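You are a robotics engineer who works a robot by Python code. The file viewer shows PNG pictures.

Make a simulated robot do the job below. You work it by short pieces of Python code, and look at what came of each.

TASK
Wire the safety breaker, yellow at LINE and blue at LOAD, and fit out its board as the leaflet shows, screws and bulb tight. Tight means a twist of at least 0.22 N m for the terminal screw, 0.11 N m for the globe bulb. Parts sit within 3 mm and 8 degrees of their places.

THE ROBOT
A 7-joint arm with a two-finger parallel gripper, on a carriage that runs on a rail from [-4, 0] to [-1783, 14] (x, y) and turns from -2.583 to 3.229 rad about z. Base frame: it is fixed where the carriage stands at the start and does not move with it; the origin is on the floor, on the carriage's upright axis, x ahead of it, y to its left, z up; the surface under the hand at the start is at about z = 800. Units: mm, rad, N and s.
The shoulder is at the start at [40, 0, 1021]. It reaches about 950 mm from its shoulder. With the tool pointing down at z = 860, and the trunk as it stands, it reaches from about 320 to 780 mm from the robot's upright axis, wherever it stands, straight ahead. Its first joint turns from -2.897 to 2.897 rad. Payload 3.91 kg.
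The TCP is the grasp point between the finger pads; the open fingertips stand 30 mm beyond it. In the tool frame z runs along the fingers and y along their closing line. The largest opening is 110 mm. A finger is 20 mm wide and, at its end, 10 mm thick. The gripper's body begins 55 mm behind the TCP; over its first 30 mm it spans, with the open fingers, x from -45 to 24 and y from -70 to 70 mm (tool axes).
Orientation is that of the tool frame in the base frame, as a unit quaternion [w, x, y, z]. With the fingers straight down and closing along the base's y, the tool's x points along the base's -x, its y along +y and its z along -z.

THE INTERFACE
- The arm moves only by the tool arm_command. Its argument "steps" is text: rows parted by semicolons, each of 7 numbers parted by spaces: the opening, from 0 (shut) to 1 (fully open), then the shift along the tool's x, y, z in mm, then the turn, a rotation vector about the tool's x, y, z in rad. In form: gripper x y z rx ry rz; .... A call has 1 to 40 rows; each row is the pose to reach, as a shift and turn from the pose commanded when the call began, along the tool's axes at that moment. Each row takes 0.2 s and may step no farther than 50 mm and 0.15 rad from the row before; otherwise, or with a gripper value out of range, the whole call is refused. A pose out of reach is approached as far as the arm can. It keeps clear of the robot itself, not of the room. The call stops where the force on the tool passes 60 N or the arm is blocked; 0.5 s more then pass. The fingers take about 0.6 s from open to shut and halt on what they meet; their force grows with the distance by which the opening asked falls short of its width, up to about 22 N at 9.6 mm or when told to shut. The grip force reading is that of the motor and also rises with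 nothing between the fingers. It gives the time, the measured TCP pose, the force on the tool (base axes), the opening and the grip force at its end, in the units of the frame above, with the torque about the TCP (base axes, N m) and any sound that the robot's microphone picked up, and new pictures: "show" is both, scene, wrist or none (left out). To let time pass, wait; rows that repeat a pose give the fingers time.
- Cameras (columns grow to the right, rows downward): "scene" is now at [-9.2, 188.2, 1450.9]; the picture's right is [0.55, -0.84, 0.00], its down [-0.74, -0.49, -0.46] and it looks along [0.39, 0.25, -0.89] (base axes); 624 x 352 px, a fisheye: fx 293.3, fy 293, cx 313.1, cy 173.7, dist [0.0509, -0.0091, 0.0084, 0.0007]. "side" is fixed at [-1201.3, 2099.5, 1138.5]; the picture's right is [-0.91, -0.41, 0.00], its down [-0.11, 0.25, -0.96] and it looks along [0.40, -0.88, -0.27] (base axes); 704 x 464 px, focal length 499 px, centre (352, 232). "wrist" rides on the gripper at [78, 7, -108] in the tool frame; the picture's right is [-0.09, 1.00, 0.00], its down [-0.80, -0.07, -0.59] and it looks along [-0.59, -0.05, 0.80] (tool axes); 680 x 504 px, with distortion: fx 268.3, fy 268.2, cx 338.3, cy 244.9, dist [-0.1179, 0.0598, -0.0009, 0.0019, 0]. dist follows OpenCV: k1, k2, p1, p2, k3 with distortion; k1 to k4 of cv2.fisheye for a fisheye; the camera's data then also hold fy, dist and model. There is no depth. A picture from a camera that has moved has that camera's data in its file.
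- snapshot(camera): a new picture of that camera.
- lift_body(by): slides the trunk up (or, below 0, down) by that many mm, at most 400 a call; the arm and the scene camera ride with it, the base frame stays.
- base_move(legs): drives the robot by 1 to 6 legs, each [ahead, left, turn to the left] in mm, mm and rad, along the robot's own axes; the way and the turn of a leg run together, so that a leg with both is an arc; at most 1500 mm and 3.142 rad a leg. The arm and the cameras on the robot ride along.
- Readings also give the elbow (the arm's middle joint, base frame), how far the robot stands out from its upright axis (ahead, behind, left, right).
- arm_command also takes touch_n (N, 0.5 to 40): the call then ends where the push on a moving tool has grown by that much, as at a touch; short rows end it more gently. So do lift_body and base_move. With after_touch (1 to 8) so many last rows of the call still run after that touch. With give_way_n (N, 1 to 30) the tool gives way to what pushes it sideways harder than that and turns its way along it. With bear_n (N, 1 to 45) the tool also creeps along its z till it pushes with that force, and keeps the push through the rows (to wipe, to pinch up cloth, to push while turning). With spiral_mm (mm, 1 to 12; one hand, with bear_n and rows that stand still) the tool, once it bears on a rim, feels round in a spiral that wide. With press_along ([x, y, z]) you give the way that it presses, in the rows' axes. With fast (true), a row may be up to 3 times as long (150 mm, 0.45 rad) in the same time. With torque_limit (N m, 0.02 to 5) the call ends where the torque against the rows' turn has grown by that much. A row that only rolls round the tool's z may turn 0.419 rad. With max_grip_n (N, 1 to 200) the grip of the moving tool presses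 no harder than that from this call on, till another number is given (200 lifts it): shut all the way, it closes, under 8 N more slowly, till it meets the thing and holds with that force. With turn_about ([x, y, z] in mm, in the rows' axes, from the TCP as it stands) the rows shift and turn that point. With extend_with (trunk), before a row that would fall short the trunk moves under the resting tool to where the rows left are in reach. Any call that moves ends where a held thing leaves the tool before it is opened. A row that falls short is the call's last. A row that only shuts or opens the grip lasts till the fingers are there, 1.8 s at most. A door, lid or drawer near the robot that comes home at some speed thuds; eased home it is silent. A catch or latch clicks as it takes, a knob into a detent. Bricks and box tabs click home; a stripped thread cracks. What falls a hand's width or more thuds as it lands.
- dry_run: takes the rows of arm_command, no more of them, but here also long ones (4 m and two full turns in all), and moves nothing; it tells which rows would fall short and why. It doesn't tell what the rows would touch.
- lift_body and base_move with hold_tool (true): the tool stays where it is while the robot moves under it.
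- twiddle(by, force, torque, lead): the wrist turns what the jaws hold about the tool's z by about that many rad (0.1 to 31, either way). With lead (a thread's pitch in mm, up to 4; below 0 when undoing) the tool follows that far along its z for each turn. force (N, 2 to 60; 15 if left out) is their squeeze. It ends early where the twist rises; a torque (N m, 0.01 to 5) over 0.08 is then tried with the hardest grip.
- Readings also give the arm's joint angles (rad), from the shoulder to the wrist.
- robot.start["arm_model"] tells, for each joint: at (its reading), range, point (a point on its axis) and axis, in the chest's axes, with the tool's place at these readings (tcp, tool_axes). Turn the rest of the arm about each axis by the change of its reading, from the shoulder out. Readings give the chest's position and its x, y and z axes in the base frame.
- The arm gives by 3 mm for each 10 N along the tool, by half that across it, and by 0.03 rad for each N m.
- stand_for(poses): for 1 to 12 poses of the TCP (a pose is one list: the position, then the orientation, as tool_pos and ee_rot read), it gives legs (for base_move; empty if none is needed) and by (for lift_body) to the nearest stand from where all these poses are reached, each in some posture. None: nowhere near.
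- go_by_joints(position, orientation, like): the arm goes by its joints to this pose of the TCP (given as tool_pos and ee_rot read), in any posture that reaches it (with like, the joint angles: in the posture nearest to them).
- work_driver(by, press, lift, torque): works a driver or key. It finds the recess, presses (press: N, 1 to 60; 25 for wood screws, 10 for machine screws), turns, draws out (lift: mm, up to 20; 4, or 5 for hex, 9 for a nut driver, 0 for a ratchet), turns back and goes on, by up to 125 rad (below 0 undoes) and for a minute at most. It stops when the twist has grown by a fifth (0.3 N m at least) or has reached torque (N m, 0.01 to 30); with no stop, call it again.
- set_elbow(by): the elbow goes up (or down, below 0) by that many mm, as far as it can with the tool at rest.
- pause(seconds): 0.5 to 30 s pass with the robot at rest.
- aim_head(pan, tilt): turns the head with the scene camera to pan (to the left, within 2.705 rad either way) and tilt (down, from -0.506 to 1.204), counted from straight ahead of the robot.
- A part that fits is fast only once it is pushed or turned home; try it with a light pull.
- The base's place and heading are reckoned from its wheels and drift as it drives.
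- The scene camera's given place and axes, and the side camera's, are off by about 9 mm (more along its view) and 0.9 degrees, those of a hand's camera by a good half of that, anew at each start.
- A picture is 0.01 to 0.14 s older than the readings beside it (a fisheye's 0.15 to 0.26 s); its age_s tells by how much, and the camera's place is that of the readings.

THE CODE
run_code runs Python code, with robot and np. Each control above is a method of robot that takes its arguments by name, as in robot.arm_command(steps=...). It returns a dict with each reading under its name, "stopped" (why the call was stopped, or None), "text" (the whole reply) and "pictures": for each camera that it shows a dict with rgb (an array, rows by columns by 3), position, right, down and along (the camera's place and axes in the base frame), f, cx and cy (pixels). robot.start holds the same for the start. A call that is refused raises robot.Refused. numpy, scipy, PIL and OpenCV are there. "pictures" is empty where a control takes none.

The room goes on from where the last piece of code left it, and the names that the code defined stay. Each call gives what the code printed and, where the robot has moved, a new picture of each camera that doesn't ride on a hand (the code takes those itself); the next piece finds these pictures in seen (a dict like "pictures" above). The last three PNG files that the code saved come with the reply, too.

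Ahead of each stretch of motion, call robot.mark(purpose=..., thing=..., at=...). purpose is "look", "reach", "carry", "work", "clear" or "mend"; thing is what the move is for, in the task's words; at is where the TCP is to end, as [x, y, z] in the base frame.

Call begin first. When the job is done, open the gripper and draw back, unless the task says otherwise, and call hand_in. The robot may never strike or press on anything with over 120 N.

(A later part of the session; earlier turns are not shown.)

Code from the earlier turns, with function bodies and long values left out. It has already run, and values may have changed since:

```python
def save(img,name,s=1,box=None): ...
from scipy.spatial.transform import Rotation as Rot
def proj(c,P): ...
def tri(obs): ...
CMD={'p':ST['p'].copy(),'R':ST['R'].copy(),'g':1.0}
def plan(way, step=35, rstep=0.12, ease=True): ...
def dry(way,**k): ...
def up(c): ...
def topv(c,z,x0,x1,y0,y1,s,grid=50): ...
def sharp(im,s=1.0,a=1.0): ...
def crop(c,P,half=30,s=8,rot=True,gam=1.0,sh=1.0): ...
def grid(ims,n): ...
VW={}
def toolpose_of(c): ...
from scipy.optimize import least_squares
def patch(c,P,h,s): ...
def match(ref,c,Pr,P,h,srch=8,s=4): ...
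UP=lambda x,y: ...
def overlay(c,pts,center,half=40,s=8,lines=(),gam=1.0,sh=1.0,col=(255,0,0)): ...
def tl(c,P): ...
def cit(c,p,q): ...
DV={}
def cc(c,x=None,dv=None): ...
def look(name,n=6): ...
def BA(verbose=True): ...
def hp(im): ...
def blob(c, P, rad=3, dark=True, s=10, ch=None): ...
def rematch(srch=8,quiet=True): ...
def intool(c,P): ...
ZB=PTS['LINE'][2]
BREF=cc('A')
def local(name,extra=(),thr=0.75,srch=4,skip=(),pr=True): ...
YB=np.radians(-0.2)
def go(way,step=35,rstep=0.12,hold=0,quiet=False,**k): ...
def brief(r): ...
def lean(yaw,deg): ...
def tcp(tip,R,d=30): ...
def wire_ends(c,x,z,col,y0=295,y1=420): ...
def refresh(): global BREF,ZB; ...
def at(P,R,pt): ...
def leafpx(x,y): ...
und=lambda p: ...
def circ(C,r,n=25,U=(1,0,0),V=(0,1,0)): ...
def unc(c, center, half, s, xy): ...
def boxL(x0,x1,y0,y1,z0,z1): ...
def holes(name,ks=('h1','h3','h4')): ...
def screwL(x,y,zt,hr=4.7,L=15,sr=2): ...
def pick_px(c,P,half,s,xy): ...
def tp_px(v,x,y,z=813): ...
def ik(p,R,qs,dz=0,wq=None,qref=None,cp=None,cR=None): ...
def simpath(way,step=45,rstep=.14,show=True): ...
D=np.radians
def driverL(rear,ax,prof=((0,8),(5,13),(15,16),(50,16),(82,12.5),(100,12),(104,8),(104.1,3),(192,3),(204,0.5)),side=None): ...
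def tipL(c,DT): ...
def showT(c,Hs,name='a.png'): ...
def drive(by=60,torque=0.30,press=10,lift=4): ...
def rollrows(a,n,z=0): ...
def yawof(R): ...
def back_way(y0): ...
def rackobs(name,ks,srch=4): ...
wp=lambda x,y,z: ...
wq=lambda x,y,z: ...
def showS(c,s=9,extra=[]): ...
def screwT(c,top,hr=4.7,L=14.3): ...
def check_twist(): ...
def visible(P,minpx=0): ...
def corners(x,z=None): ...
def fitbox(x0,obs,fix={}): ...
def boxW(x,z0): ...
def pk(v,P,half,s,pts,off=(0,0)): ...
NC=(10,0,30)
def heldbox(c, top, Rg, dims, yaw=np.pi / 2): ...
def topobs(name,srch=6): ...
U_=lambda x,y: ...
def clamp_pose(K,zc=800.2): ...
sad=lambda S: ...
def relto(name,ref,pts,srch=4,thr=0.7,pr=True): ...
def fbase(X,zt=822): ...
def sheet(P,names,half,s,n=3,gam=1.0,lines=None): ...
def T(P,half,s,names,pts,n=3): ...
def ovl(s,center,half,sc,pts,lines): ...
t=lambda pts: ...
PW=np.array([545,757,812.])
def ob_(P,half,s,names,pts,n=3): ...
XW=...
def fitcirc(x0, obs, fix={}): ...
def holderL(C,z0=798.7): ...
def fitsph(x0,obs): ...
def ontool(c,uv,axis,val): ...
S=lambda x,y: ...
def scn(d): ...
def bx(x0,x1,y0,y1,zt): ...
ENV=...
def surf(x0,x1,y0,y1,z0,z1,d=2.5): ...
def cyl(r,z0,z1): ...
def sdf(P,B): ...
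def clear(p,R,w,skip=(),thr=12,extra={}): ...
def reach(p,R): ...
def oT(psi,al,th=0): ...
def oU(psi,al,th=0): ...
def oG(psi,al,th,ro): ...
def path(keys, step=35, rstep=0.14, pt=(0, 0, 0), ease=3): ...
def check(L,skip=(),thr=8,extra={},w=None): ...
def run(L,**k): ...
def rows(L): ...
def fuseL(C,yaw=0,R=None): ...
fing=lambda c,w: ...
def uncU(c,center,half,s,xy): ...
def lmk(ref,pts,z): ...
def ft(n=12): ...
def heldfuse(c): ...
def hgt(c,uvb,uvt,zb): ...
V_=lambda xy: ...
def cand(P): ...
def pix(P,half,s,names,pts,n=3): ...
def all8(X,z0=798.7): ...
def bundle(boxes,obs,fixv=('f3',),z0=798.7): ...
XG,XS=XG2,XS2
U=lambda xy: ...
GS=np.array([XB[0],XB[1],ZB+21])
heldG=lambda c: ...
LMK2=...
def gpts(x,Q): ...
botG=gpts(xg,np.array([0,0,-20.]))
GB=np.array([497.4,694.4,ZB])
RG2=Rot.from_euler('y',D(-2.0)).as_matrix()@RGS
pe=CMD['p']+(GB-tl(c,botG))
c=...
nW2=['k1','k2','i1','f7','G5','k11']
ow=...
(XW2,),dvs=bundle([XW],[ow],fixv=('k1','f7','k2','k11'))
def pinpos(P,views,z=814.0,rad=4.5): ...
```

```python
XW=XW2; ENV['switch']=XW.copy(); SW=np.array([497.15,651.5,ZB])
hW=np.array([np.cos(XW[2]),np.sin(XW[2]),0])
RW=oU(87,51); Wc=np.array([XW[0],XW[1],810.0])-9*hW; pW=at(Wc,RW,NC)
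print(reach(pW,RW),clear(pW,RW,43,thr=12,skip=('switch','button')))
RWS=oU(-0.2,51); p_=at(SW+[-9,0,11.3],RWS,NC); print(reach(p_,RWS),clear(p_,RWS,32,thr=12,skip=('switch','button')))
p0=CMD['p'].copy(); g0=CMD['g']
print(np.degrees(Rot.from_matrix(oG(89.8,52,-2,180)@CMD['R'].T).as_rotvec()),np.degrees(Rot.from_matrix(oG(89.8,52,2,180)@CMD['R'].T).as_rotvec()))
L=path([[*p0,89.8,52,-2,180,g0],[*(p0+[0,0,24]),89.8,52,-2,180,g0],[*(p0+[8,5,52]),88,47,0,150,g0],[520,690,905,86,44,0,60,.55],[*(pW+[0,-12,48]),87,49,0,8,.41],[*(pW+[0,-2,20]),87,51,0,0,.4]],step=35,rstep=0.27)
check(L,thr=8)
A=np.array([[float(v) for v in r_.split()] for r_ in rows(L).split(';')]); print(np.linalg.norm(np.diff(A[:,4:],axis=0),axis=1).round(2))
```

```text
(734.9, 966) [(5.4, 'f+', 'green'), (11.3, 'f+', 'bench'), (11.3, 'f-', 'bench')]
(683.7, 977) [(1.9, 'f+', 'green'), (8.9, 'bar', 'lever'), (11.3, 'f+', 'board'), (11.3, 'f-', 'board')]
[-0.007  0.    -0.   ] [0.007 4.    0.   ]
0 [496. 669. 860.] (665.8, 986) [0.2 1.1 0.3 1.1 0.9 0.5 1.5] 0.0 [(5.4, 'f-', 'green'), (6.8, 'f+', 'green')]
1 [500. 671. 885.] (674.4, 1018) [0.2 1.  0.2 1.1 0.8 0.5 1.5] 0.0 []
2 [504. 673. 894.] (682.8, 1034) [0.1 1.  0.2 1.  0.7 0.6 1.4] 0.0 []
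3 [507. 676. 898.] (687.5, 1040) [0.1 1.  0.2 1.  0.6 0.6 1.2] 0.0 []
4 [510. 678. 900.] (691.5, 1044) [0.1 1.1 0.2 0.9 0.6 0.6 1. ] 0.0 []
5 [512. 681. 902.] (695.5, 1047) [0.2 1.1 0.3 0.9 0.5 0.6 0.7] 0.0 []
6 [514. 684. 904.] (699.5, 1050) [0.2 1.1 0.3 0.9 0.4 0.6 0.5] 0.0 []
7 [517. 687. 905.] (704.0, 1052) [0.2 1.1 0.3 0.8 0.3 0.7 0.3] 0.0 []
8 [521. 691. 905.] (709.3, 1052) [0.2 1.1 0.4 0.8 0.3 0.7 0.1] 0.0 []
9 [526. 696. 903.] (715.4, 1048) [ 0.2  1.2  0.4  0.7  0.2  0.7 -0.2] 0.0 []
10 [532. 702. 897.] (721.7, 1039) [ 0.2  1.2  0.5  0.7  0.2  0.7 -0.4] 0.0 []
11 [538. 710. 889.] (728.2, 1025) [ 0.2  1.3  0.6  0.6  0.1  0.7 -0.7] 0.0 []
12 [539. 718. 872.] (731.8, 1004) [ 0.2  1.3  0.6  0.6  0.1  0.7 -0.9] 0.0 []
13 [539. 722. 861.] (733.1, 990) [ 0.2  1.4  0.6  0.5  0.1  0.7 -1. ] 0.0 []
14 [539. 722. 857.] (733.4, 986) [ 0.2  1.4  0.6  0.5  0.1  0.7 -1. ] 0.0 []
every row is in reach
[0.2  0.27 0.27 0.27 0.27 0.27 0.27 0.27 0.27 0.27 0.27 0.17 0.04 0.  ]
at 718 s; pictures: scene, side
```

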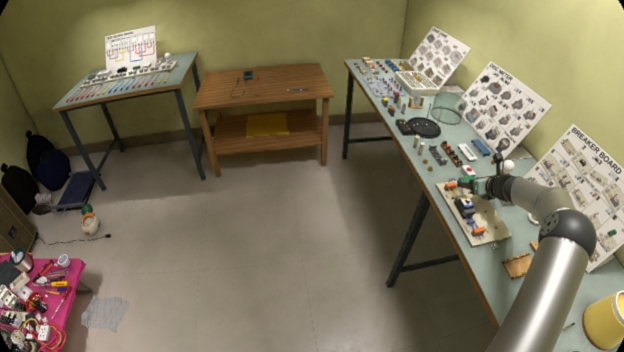

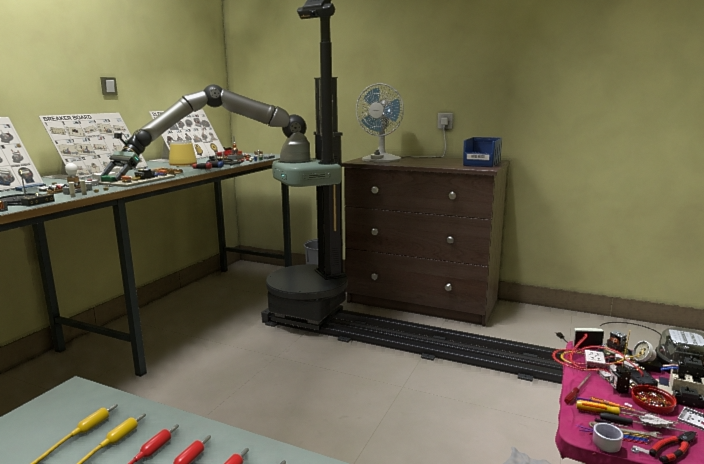

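```python
robot.mark(purpose="reach",thing="light switch",at=[float(v) for v in pW])
r=run([(p0+[0,0,6],RG2,g0)]+L+[L[-1]],fast=True)
c=look('l1'); print(c['tp']-CMD['p'], tl(c,NC))
save(np.rot90(c['rgb'],2).copy(),'a.png',2)
save(overlay(c,[tl(c,NC)],(XW[0],XW[1],818),80,7,boxW(XW,798.7)+boxW(ENV['green'],ZB)+fing(c,r['gripper_width'])),'b.png')
```

```text
t 721.3 p [539.4, 724.8, 857.0] F [0.0, 0.2, -0.5] T [0.0, 0.0, -0.04] w 43.9 ff 0.2 q [ 0.18  1.39  0.62  0.5   0.09  0.67 -0.98] chz 998.2
  err [0.406 2.495 0.349] [ 0.001 -0.     0.004]
[0.425 1.223 1.716] [540.353 740.593 831.761]
at 721 s; pictures: scene, side, a.png, b.png
```

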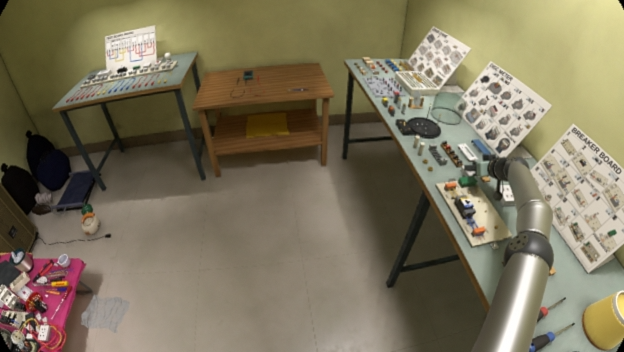

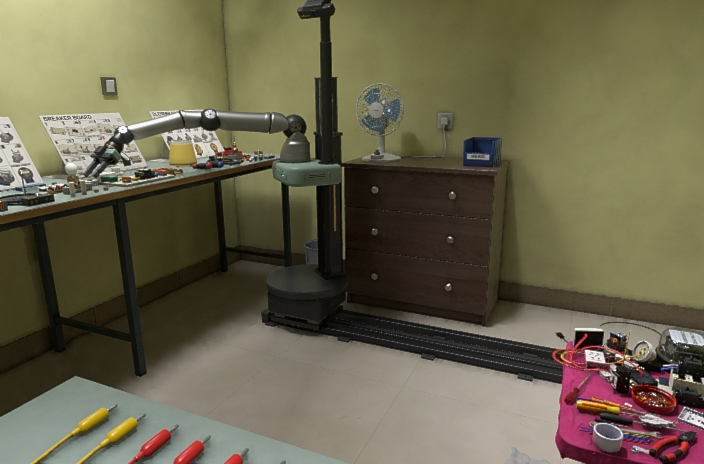

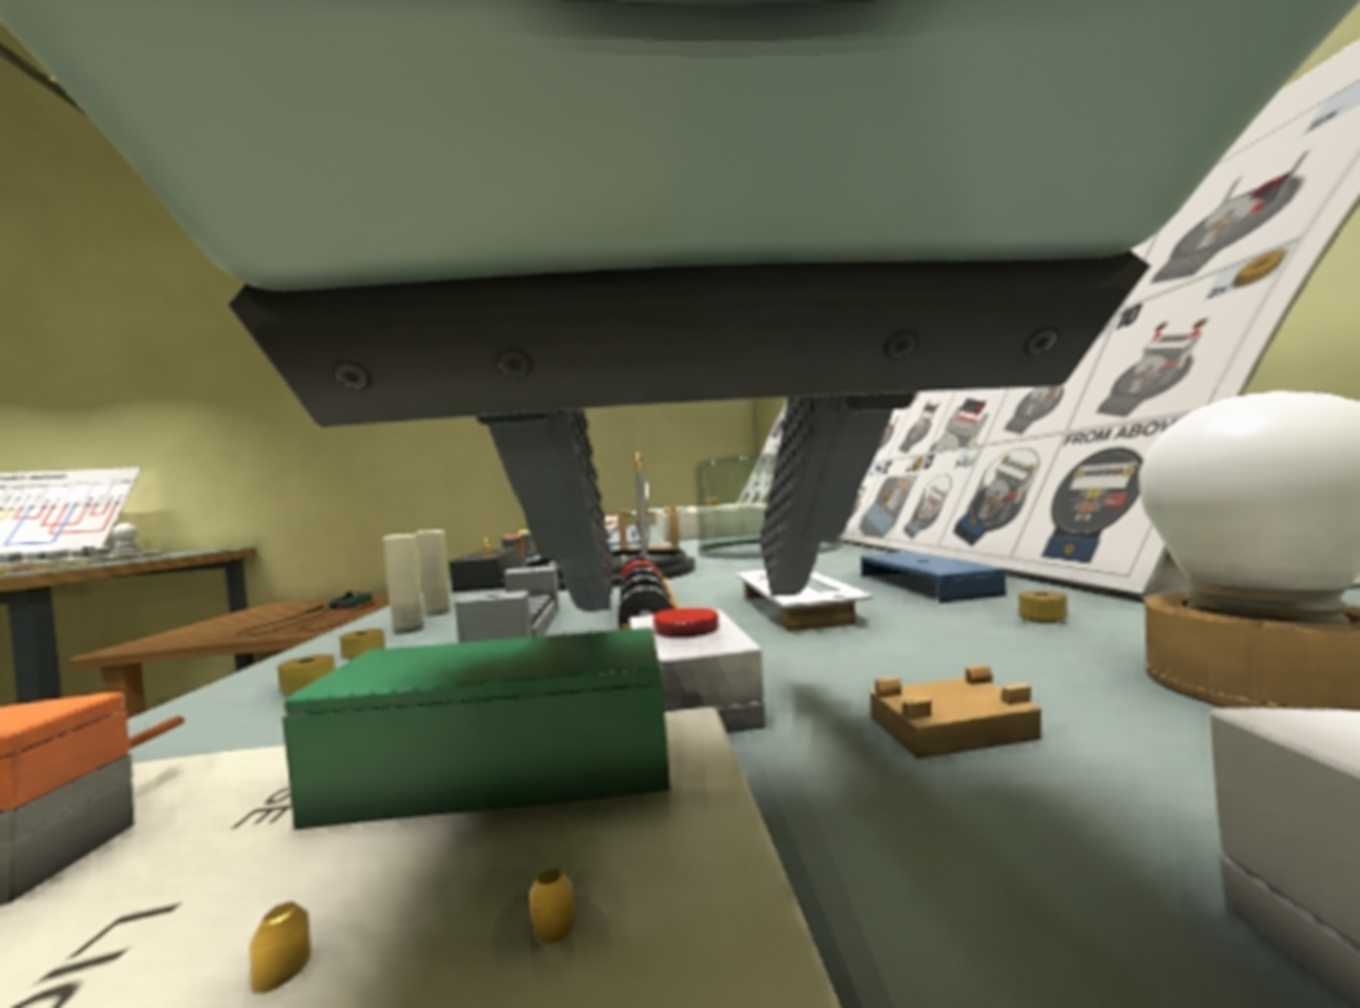

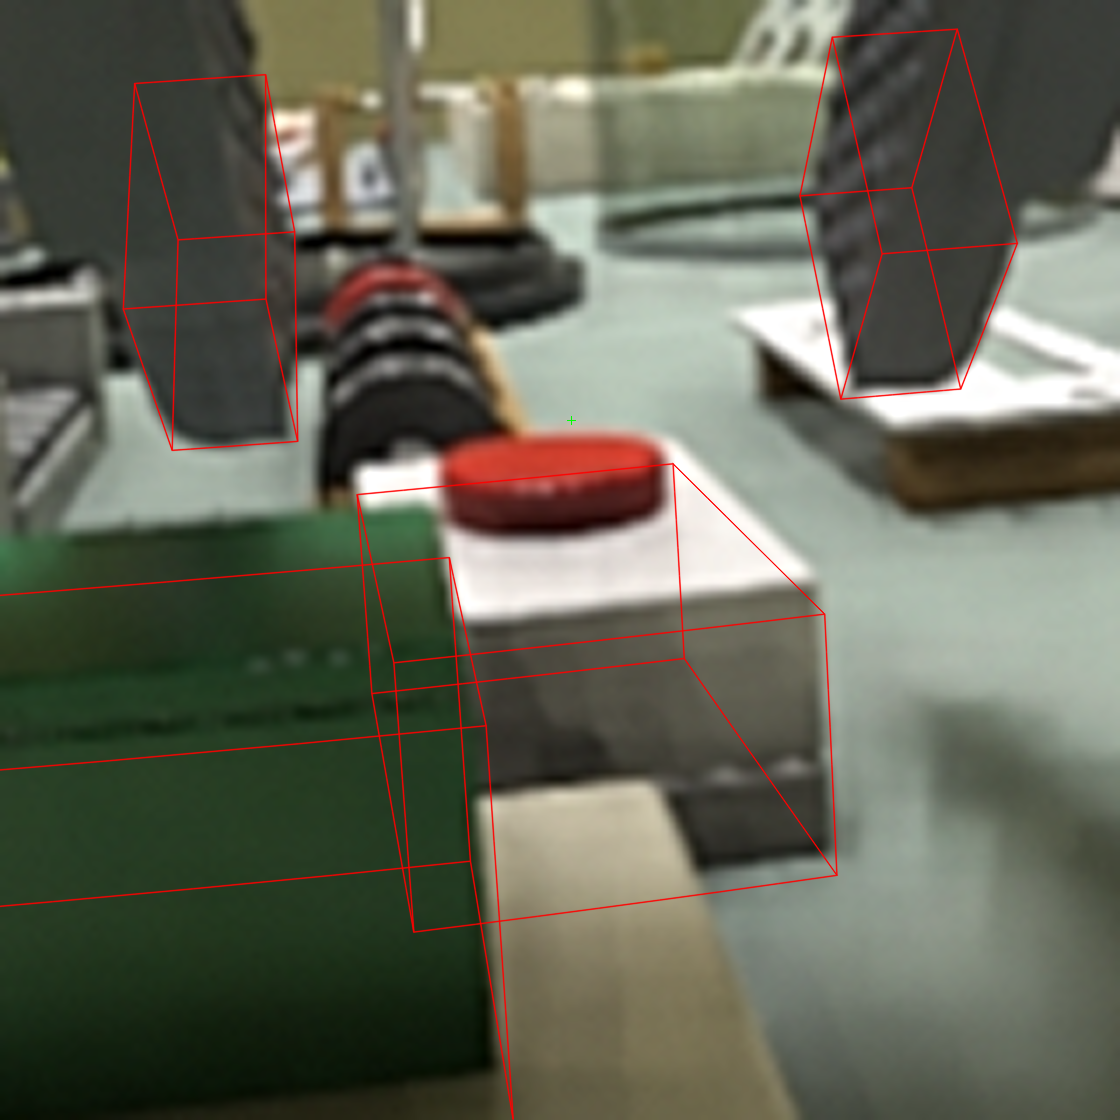

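```python
def locpts(name,pairs,pr=True,sp=2.0):
    def res(d):
        c=cc(name,None,d); return np.concatenate([d[:3]/0.003,d[3:]/sp]+[(proj(c,np.array(P,float))-o)/0.5 for P,o in pairs])
    s=least_squares(res,np.zeros(6),loss='soft_l1',x_scale=[.002]*3+[1]*3); DV[name]=s.x; c=cc(name)
    if pr: print(name,'dv',s.x,[round(float(np.linalg.norm(proj(c,np.array(P,float))-o)),1) for P,o in pairs],'tp',c['tp'],'tp-cmd',c['tp']-VW[name]['cmd'])
    return c
def near(c,cands,uv): return cands[int(np.argmin(np.linalg.norm(proj(c,cands)-uv,axis=1)))]
F2=lambda x,y:np.array([679-(x-.5)/2,503-(y-.5)/2])
G8=all8(ENV['green'],ZB); W8=all8(XW)
cz=cc('l1',None,np.array([0,0,0,0.7,0,-2.4]))
pairs=[(near(cz,G8,F2(*p)),F2(*p)) for p in [(286,705),(661,667),(296,828),(668,789),(360,651),(654,629)]]+[(near(cz,W8,F2(*p)),F2(*p)) for p in [(762,650),(764,722),(630,617),(718,609)]]
c=locpts('l1',pairs); print(tl(c,NC),Wc)
save(overlay(c,[tl(c,NC)],(XW[0],XW[1],818),80,7,boxW(XW,798.7)+boxW(ENV['green'],ZB)+fing(c,r['gripper_width'])),'b.png')
for Pp in ((482.25,651.5),(512.1,651.5)): print(F2(0,0)-proj(c,np.array([*Pp,817.])))
save(overlay(c,[],(497,651.5,812),100,6,[circ((x_,651.5,z_),2.4) for x_ in (482.25,512.1) for z_ in (ZB,814.5)]+[circ((x_,651.5,817),1.2) for x_ in (482.25,512.1)]),'a.png')
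```

```text
l1 dv [ 0.     0.     0.003  0.314 -1.1   -2.532] [1.6, 3.6, 1.9, 1.6, 5.1, 0.8, 1.1, 0.5, 0.7, 0.4] tp [539.734 722.428 855.835] tp-cmd [ 0.739  0.123 -0.816]
[540.613 739.507 829.236] [539.885 741.303 810.   ]
[139.267 452.748]
[274.463 435.264]
at 721 s; pictures: b.png, a.png
```

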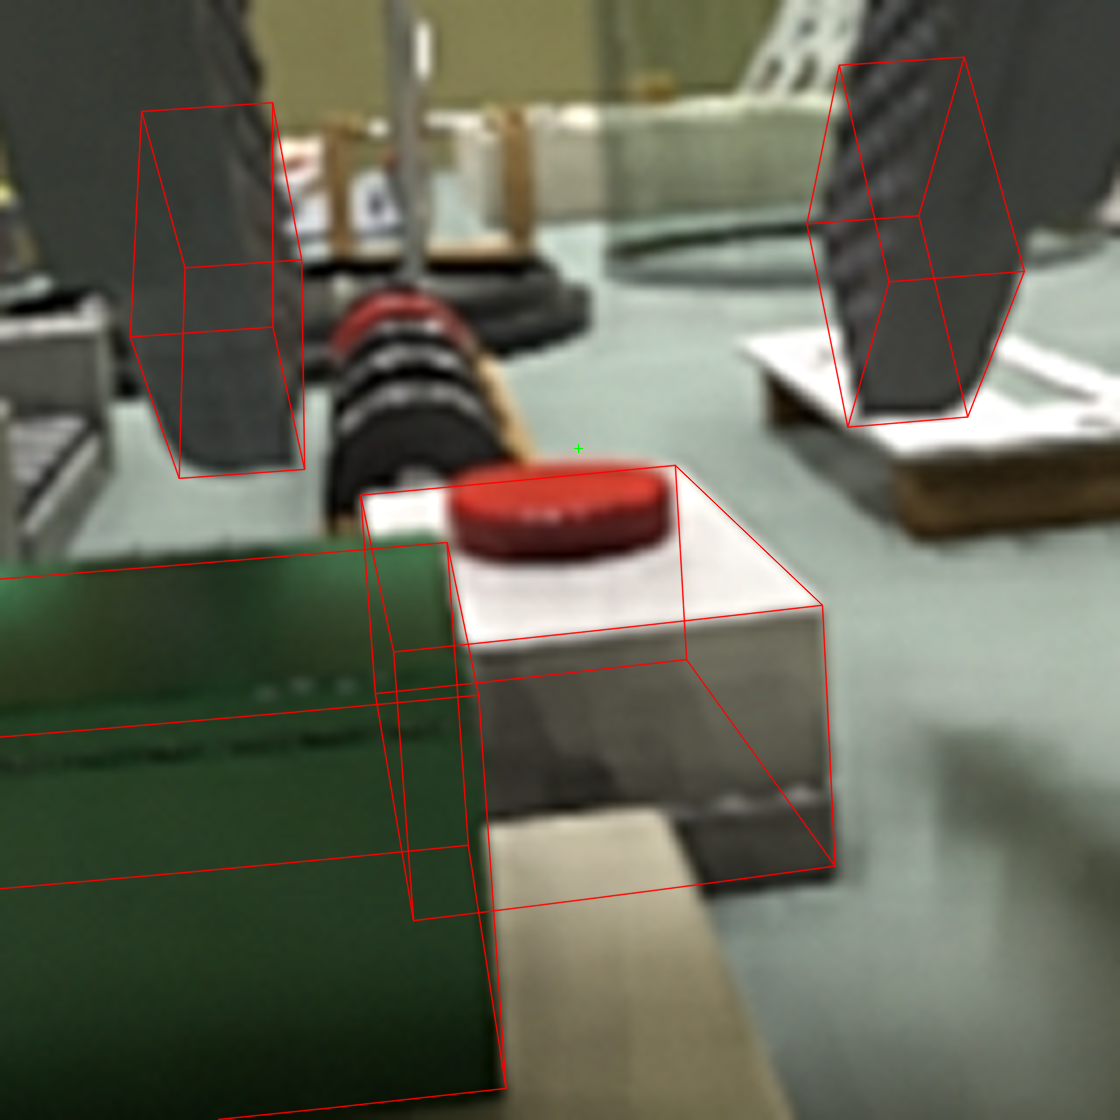

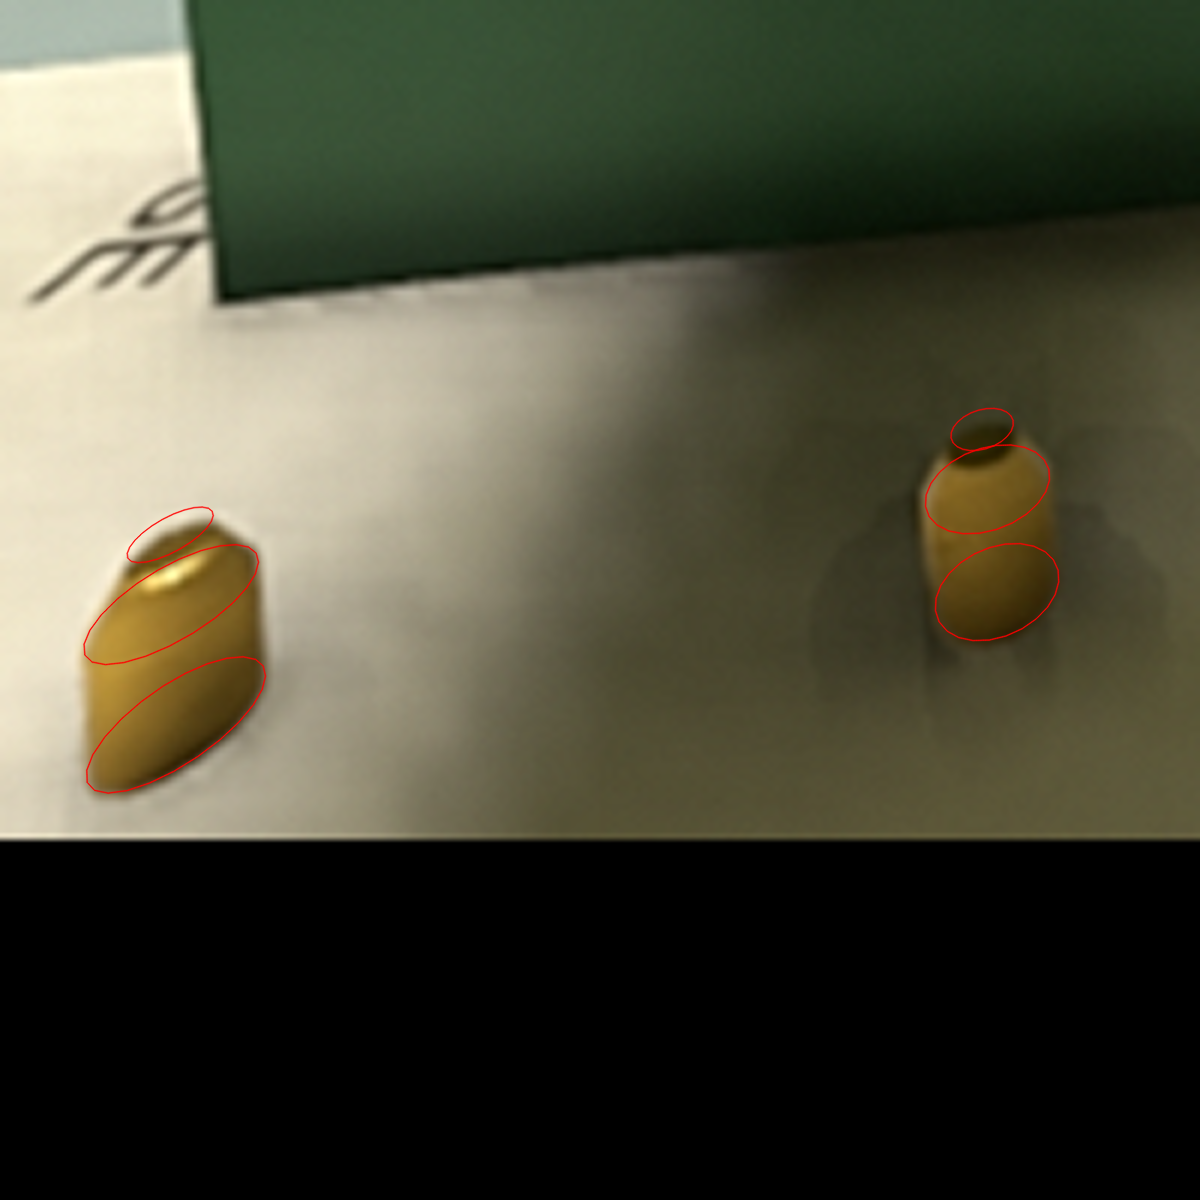

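```python
ENV['green'][5]=830.8
p=CMD['p']+Wc+[0,0,0.3]-tl(c,NC)
r=go([(p+[0,0,9],RW,None),(p+[0,0,3],RW,None),(p,RW,None)],touch_n=5)
assert not r['stopped']
r=go([(None,None,0.0)],hold=2)
c=look('l2'); print(c['tp']-CMD['p'], tl(c,NC))
save(np.rot90(c['rgb'],2).copy(),'a.png',2)
```

```text
t 722.5 p [538.1, 725.0, 838.3] F [-1.3, 0.5, 0.1] T [0.02, 0.03, -0.03] w 43.9 ff 0.0 q [ 0.18  1.42  0.63  0.49  0.1   0.65 -1.  ] chz 998.2
  err [-0.167  0.899  0.585] [0.002 0.002 0.003]
t 723.5 p [538.2, 724.9, 838.3] F [-0.3, 0.6, 0.7] T [0.07, 0.03, -0.02] w 31.0 ff 22.0 q [ 0.18  1.42  0.63  0.49  0.1   0.65 -1.  ] chz 998.2
  > mean force: [0.28, 0.05, 0.43]
  err [-0.067  0.799  0.585] [0.001 0.002 0.005]
[-0.102  0.749  0.991] [539.024 741.909 812.093]
at 723 s; pictures: scene, side, a.png
```

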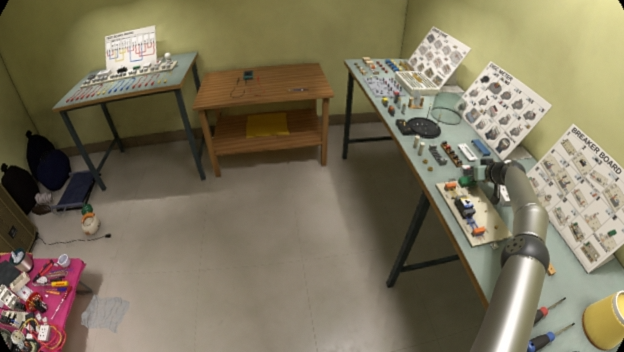

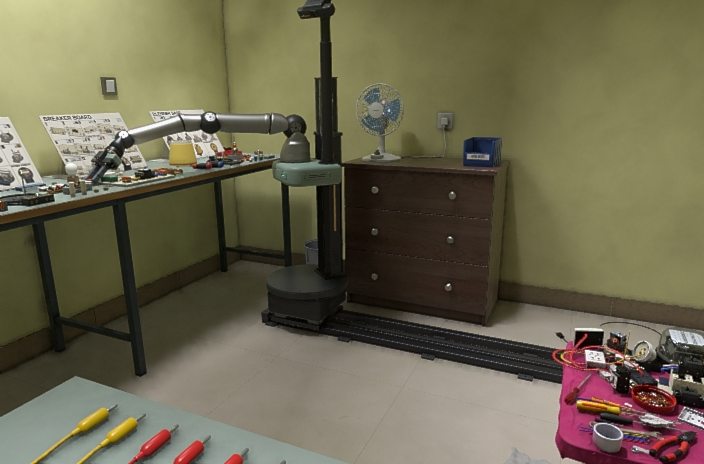

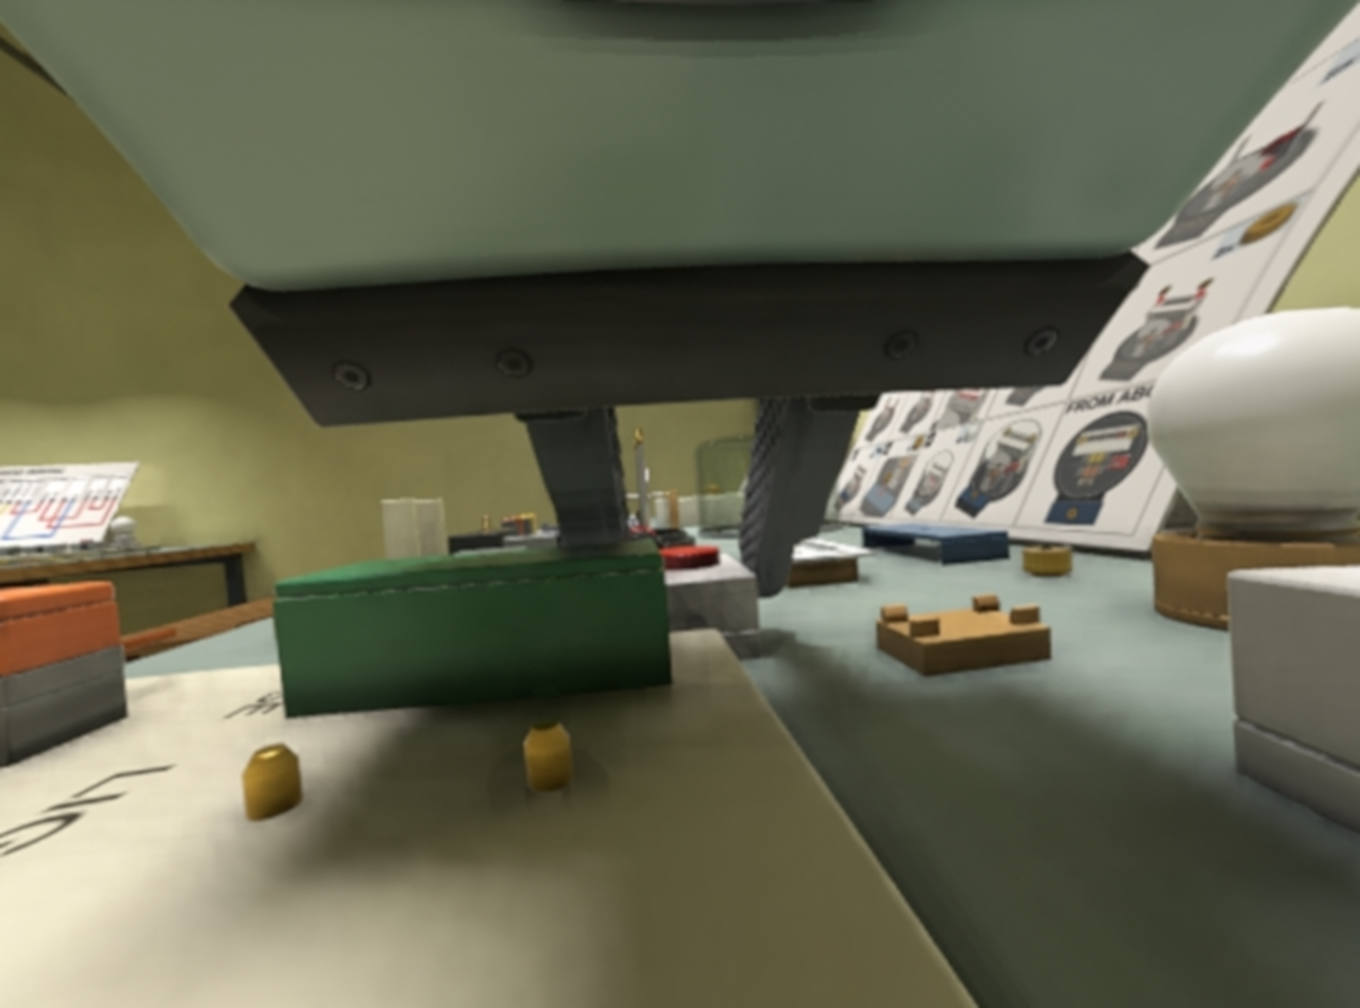

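```python
ENV['green'][:2]=[497.1,694.4]; G8=all8(ENV['green'],ZB)
cz=cc('l2',None,np.array([0,0,0,0.3,0,-2.0]))
pairs=[(near(cz,G8,F2(*p)),F2(*p)) for p in [(274,588),(664,554),(286,717),(672,684)]]+[((482.25,651.5,816.4),F2(272,750)),((512.1,651.5,816.4),F2(547,724))]
c=locpts('l2',pairs); print(tl(c,NC))
yw=np.arctan2(c['tR'][0,1],-c['tR'][1,1])+np.pi; 
XWh=XW.copy(); XWh[2]=D(87.3); nc=tl(c,NC); XWh[0]=nc[0]+(XW[1]-nc[1])*np.cos(D(87.3))/np.sin(D(87.3))
topW=intool(c,(XWh[0],XWh[1],XWh[5])); print(topW)
save(overlay(c,[tl(c,NC)],(XW[0],XW[1],818),60,9,boxW(XWh,798.7)+boxW(ENV['green'],ZB)),'b.png')
for k in ('switch','button'): ENV.pop(k)
LvW=oU(0,51); held=dict(held=topW+surf(-26,26,-16,16,-20.3,0,3)@LvW)
t0=CMD['p']+RW@topW; TW=SW+[0,0,20.2]
L=path([[*t0,87,51,0,0,0],[*(t0+[0,0,22]),87,51,0,0,0],[*(t0+[-5,-8,56]),80,50,0,0,0],[512,690,882,45,48,0,0,0],[*(TW+[0,4,46]),8,50,0,0,0],[*(TW+[0,-1,26]),-0.2,51,0,0,0],[*(TW+[0,-1,16]),-0.2,51,0,0,0]],step=30,rstep=0.135,pt=topW)
check(L,thr=12,extra=held,w=31)
```

```text
l2 dv [ 0.003  0.002  0.    -0.054 -1.024 -1.82 ] [0.4, 2.2, 0.8, 0.8, 0.2, 0.7] tp [538.111 723.825 836.885] tp-cmd [-0.156 -0.275 -0.83 ]
[538.917 740.973 810.327]
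[-2.542  0.043 31.915]
0 [538. 724. 852.] (734.2, 981) [ 0.2  1.4  0.6  0.5  0.1  0.7 -1. ] 0.0 [(9.1, 'held', 'board'), (10.7, 'held', 'tray')]
1 [536. 722. 880.] (727.5, 1010) [ 0.2  1.3  0.6  0.6  0.1  0.6 -0.9] 0.0 []
2 [528. 714. 896.] (707.4, 1028) [ 0.2  1.2  0.5  0.8  0.1  0.5 -0.7] 0.0 []
3 [519. 703. 898.] (686.9, 1032) [ 0.1  1.1  0.4  1.   0.1  0.3 -0.6] 0.0 []
4 [511. 693. 900.] (669.6, 1035) [ 0.   1.   0.2  1.1  0.2  0.2 -0.4] 0.0 []
5 [504. 684. 901.] (656.1, 1037) [-0.1  0.9 -0.   1.2  0.2  0.2 -0.2] 0.0 []
6 [497. 675. 901.] (646.6, 1038) [-0.2  0.9 -0.2  1.2  0.3  0.2 -0.1] 0.0 []
7 [491. 669. 901.] (641.7, 1038) [-0.4  0.9 -0.4  1.3  0.3  0.2  0.1] 0.0 []
8 [486. 664. 901.] (640.7, 1037) [-0.5  1.  -0.6  1.3  0.4  0.2  0.3] 0.0 []
9 [481. 660. 900.] (643.4, 1035) [-0.6  1.1 -0.8  1.2  0.4  0.3  0.5] 0.0 []
10 [476. 656. 899.] (649.4, 1033) [-0.7  1.1 -0.9  1.2  0.4  0.4  0.7] 0.0 []
11 [473. 653. 897.] (658.6, 1029) [-0.7  1.2 -1.   1.2  0.4  0.5  0.8] 0.0 []
12 [471. 651. 891.] (671.8, 1022) [-0.7  1.3 -1.1  1.1  0.4  0.7  1. ] 0.0 []
13 [471. 651. 878.] (681.8, 1007) [-0.7  1.3 -1.2  1.   0.4  0.7  1.1] 0.0 []
14 [471. 651. 868.] (682.6, 997) [-0.7  1.4 -1.2  1.   0.4  0.7  1.1] 0.0 [(10.9, 'f+', 'green'), (11.9, 'held', 'p1'), (11.9, 'held', 'p2')]
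15 [471. 651. 864.] (682.6, 993) [-0.7  1.4 -1.2  1.   0.4  0.7  1.1] 0.0 [(7.8, 'f+', 'green'), (8.5, 'held', 'p1'), (8.5, 'held', 'p2')]
every row is in reach
at 723 s; pictures: scene, side, b.png
```

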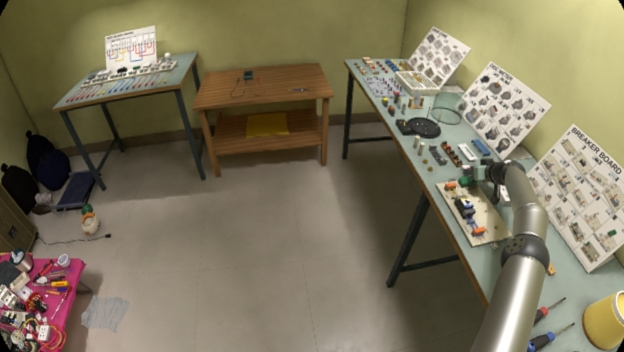

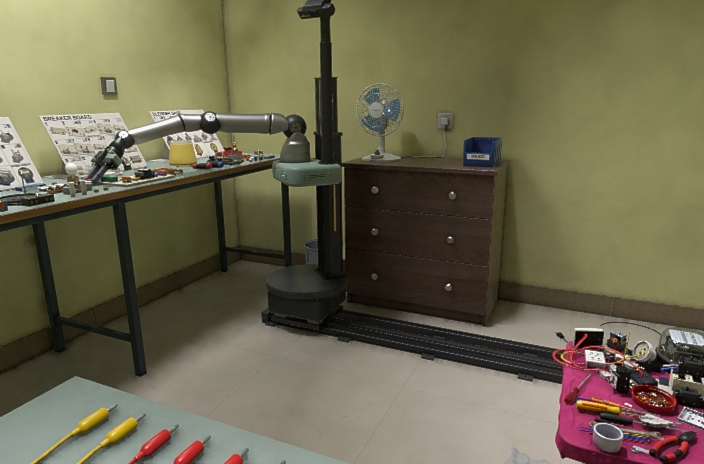

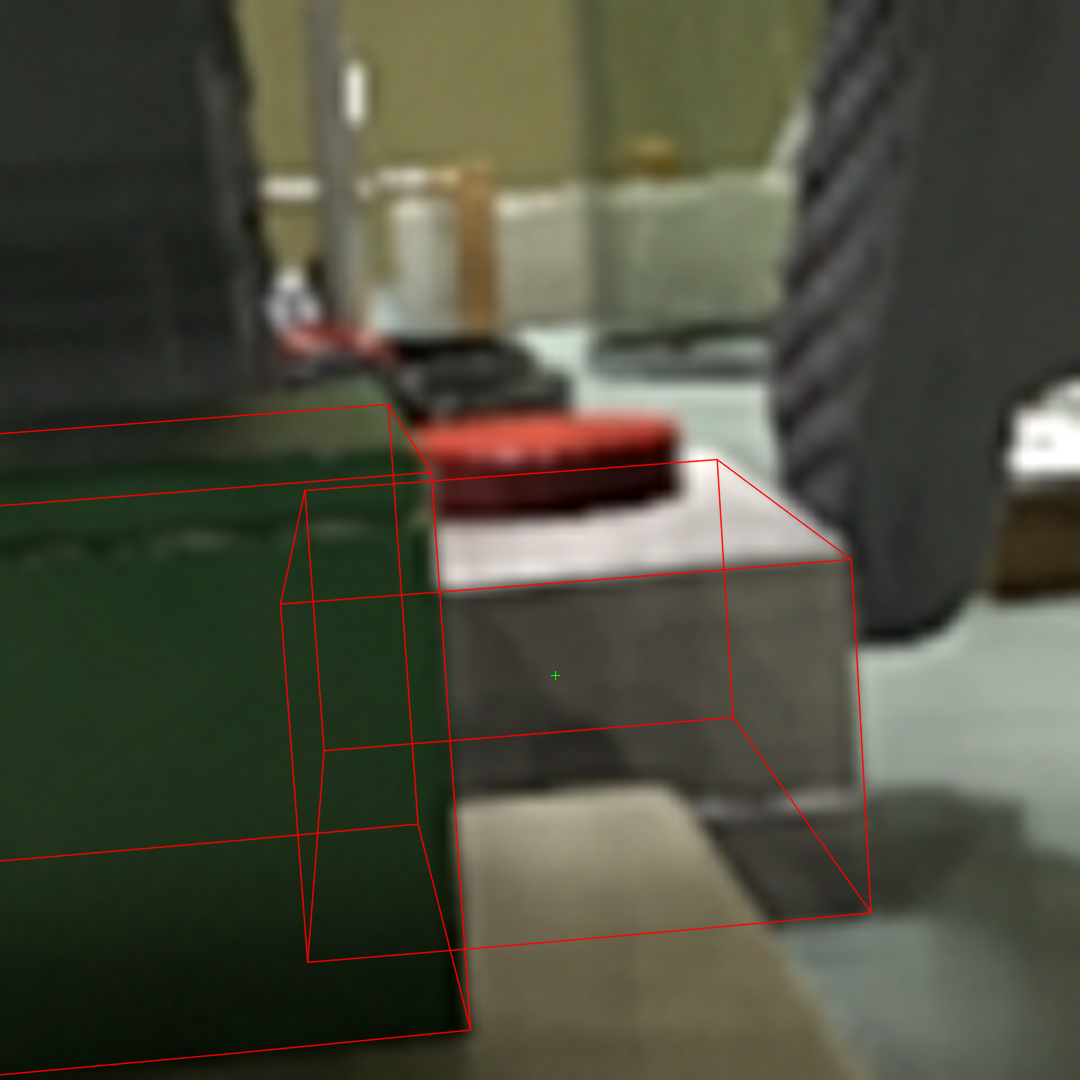

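```python
L=path([[*t0,87,51,0,0,0],[*(t0+[0,0,22]),87,51,0,0,0],[*(t0+[-5,-8,54]),80,46,0,0,0],[512,690,878,45,36,0,0,0],[*(TW+[0,4,44]),8,46,0,0,0],[*(TW+[0,-1,26]),-0.2,51,0,0,0],[*(TW+[0,-1,16]),-0.2,51,0,0,0]],step=30,rstep=0.135,pt=topW)
bad=[(i,clear(p,R,31,(),7,held)) for i,(p,R,g) in enumerate(L) if clear(p,R,31,(),7,held)]; print(len(L),bad); assert not bad
robot.mark(purpose="carry",thing="light switch",at=[float(v) for v in at(TW,RWS,topW)])
r=run([(CMD['p']+[0,0,4],RW,0.0)]+L+[L[-1]])
c=look('m1'); print(c['tp']-CMD['p'], tl(c,topW))
save(np.rot90(c['rgb'],2).copy(),'a.png',2)
heldW=lambda c:heldbox(c,topW,LvW,(52,31.8,20.2),0)
pinL=lambda P:[circ((P[0],P[1],z_),2.5) for z_ in (ZB,814.2)]+[circ((P[0],P[1],816.4),1.3)]
save(overlay(c,[],SW+[-20,0,20],70,8,heldW(c)+boxW(ENV['green'],ZB)+pinL((482.25,651.5))+pinL((512.1,651.5))),'b.png')
```

```text
16 []
t 727.2 p [470.4, 649.4, 866.4] F [-0.2, 0.3, -0.2] T [0.02, 0.01, 0.03] w 31.0 ff 22.0 q [-0.65  1.23 -0.83  1.02 -0.11  0.72  1.35] chz 995.1
  err [-0.348 -1.149  1.992] [-0.004  0.001  0.002]
[0.202 0.553 0.356] [497.371 651.159 846.683]
at 727 s; pictures: scene, side, a.png, b.png
```

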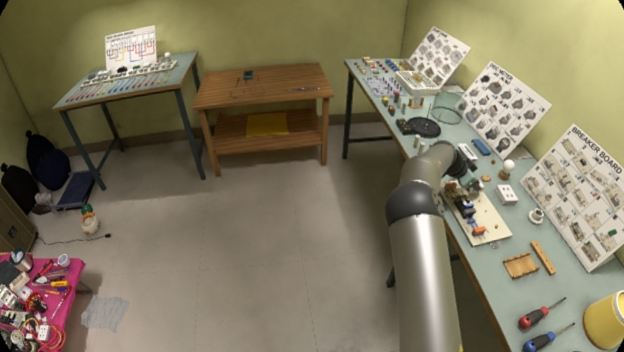

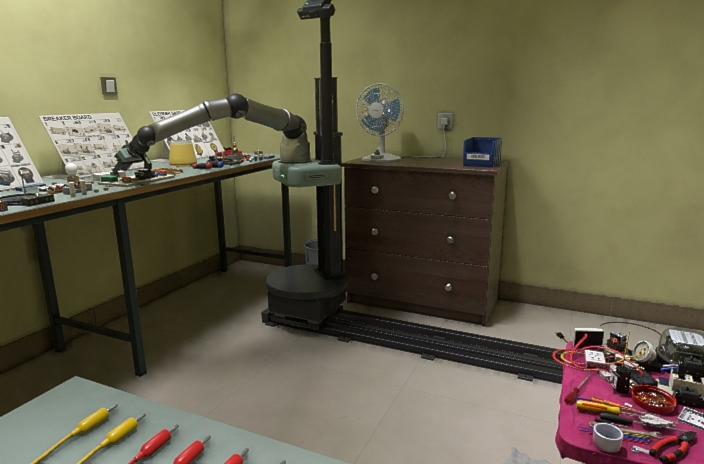

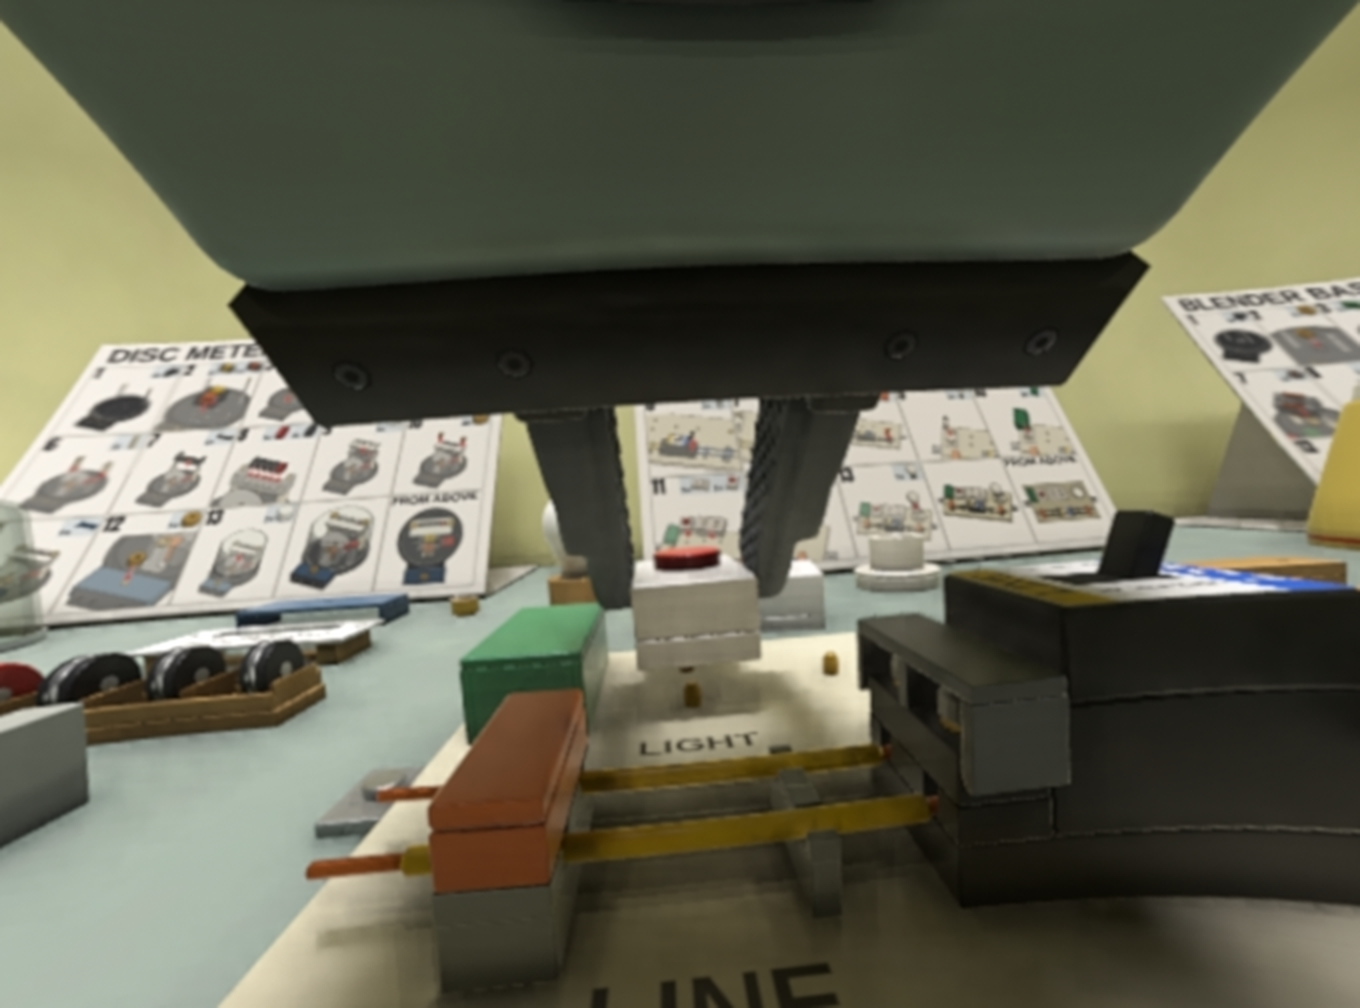

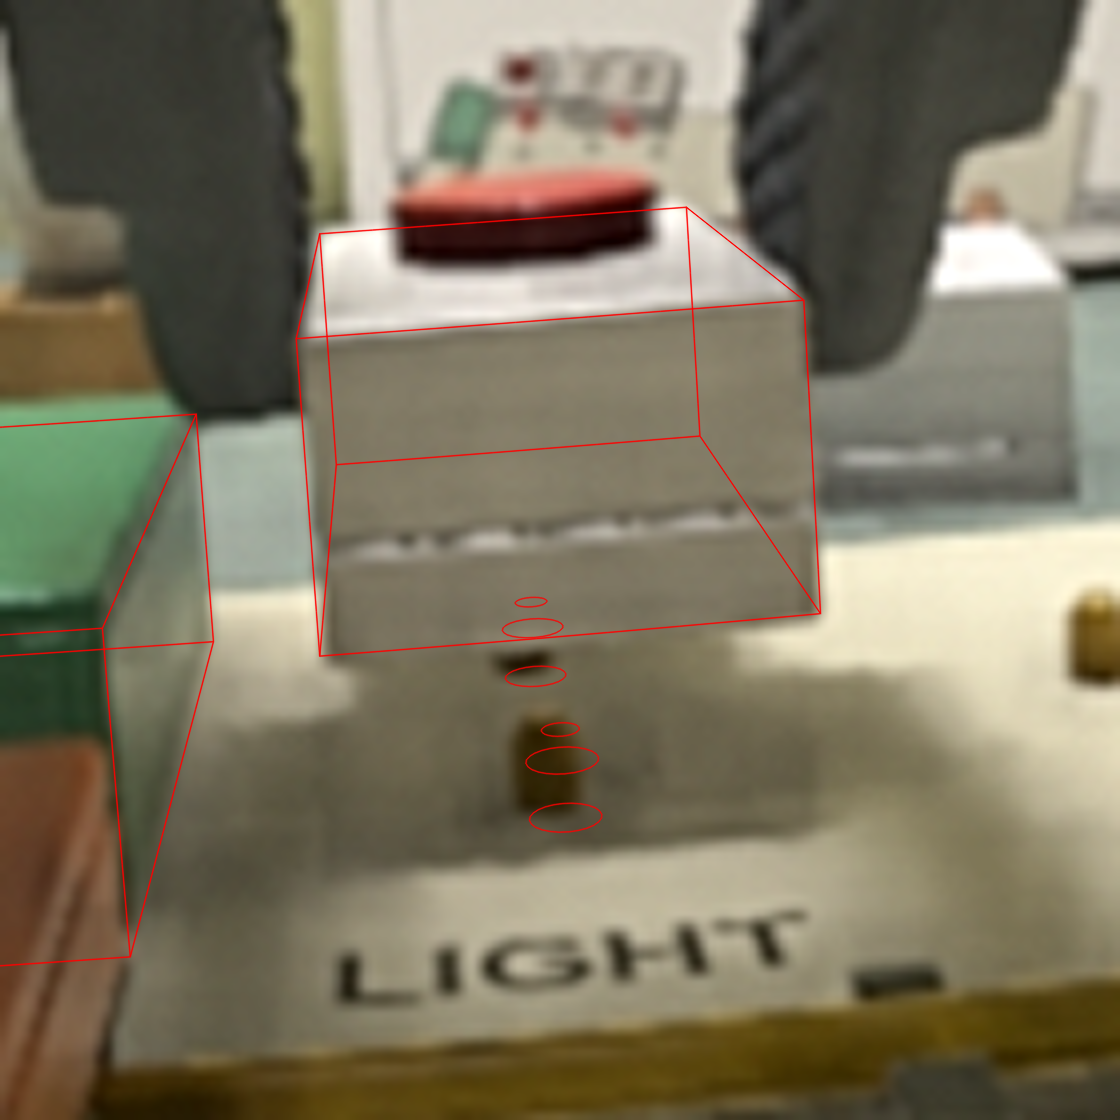

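```python
cz=cc('m1',None,np.array([0,0,0,0,-1.2,-1.3]))
S8=all8(np.array([416.8,680.9,YB,38,14,822.5]),ZB); C8=all8(np.array([416.7,680.7,YB,38,13.6,831.4]),822.5); K8=all8(XS)
Z=lambda xy:unc(cc('m1',None,np.zeros(6)),SW+[-20,0,20],70,8,xy)
pairs=[(near(cz,S8,F2(*p)),F2(*p)) for p in [(441,989),(557,977)]]+[(near(cz,C8,F2(*p)),F2(*p)) for p in [(436,892),(550,883)]]+[(near(cz,G8,F2(*p)),F2(*p)) for p in [(461,658),(468,741)]]+[(near(cz,K8,F2(*p)),F2(*p)) for p in [(822,575),(824,628)]]
pairs+=[((482.25,651.5,816.4),Z((541,714))),((482.25-2.5,651.5,ZB),Z((548,817))),((512.1-2.5,651.5,ZB),Z((524,676))),((497.1,608,816.4),Z((1096,594)))]
c=locpts('m1',pairs,sp=1.0); print(tl(c,topW),TW)
a=patch(c,np.array([457.6,651.56,ZB]),20,12); b=patch(BREF,np.array([457.6,651.56,ZB]),20,12); a2=patch(c,np.array([391.4,655.9,ZB]),20,12); b2=patch(BREF,np.array([391.4,655.9,ZB]),20,12)
save(np.vstack([np.hstack([a,b]),np.hstack([a2,b2])]),'a.png')
save(overlay(c,[],SW+[-20,0,20],70,8,heldW(c)+boxW(ENV['green'],ZB)+pinL((482.25,651.5))+pinL((512.1,651.5))),'b.png')
```

```text
m1 dv [-0.006 -0.001  0.006 -2.119 -0.734 -0.702] [0.1, 0.3, 0.4, 0.3, 2.9, 2.1, 0.3, 0.2, 0.6, 0.8, 0.7, 1.3] tp [468.83  650.368 864.062] tp-cmd [-1.918 -0.181 -0.346]
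[495.265 650.472 846.001] [497.15  651.5   830.299]
at 727 s; pictures: a.png, b.png
```

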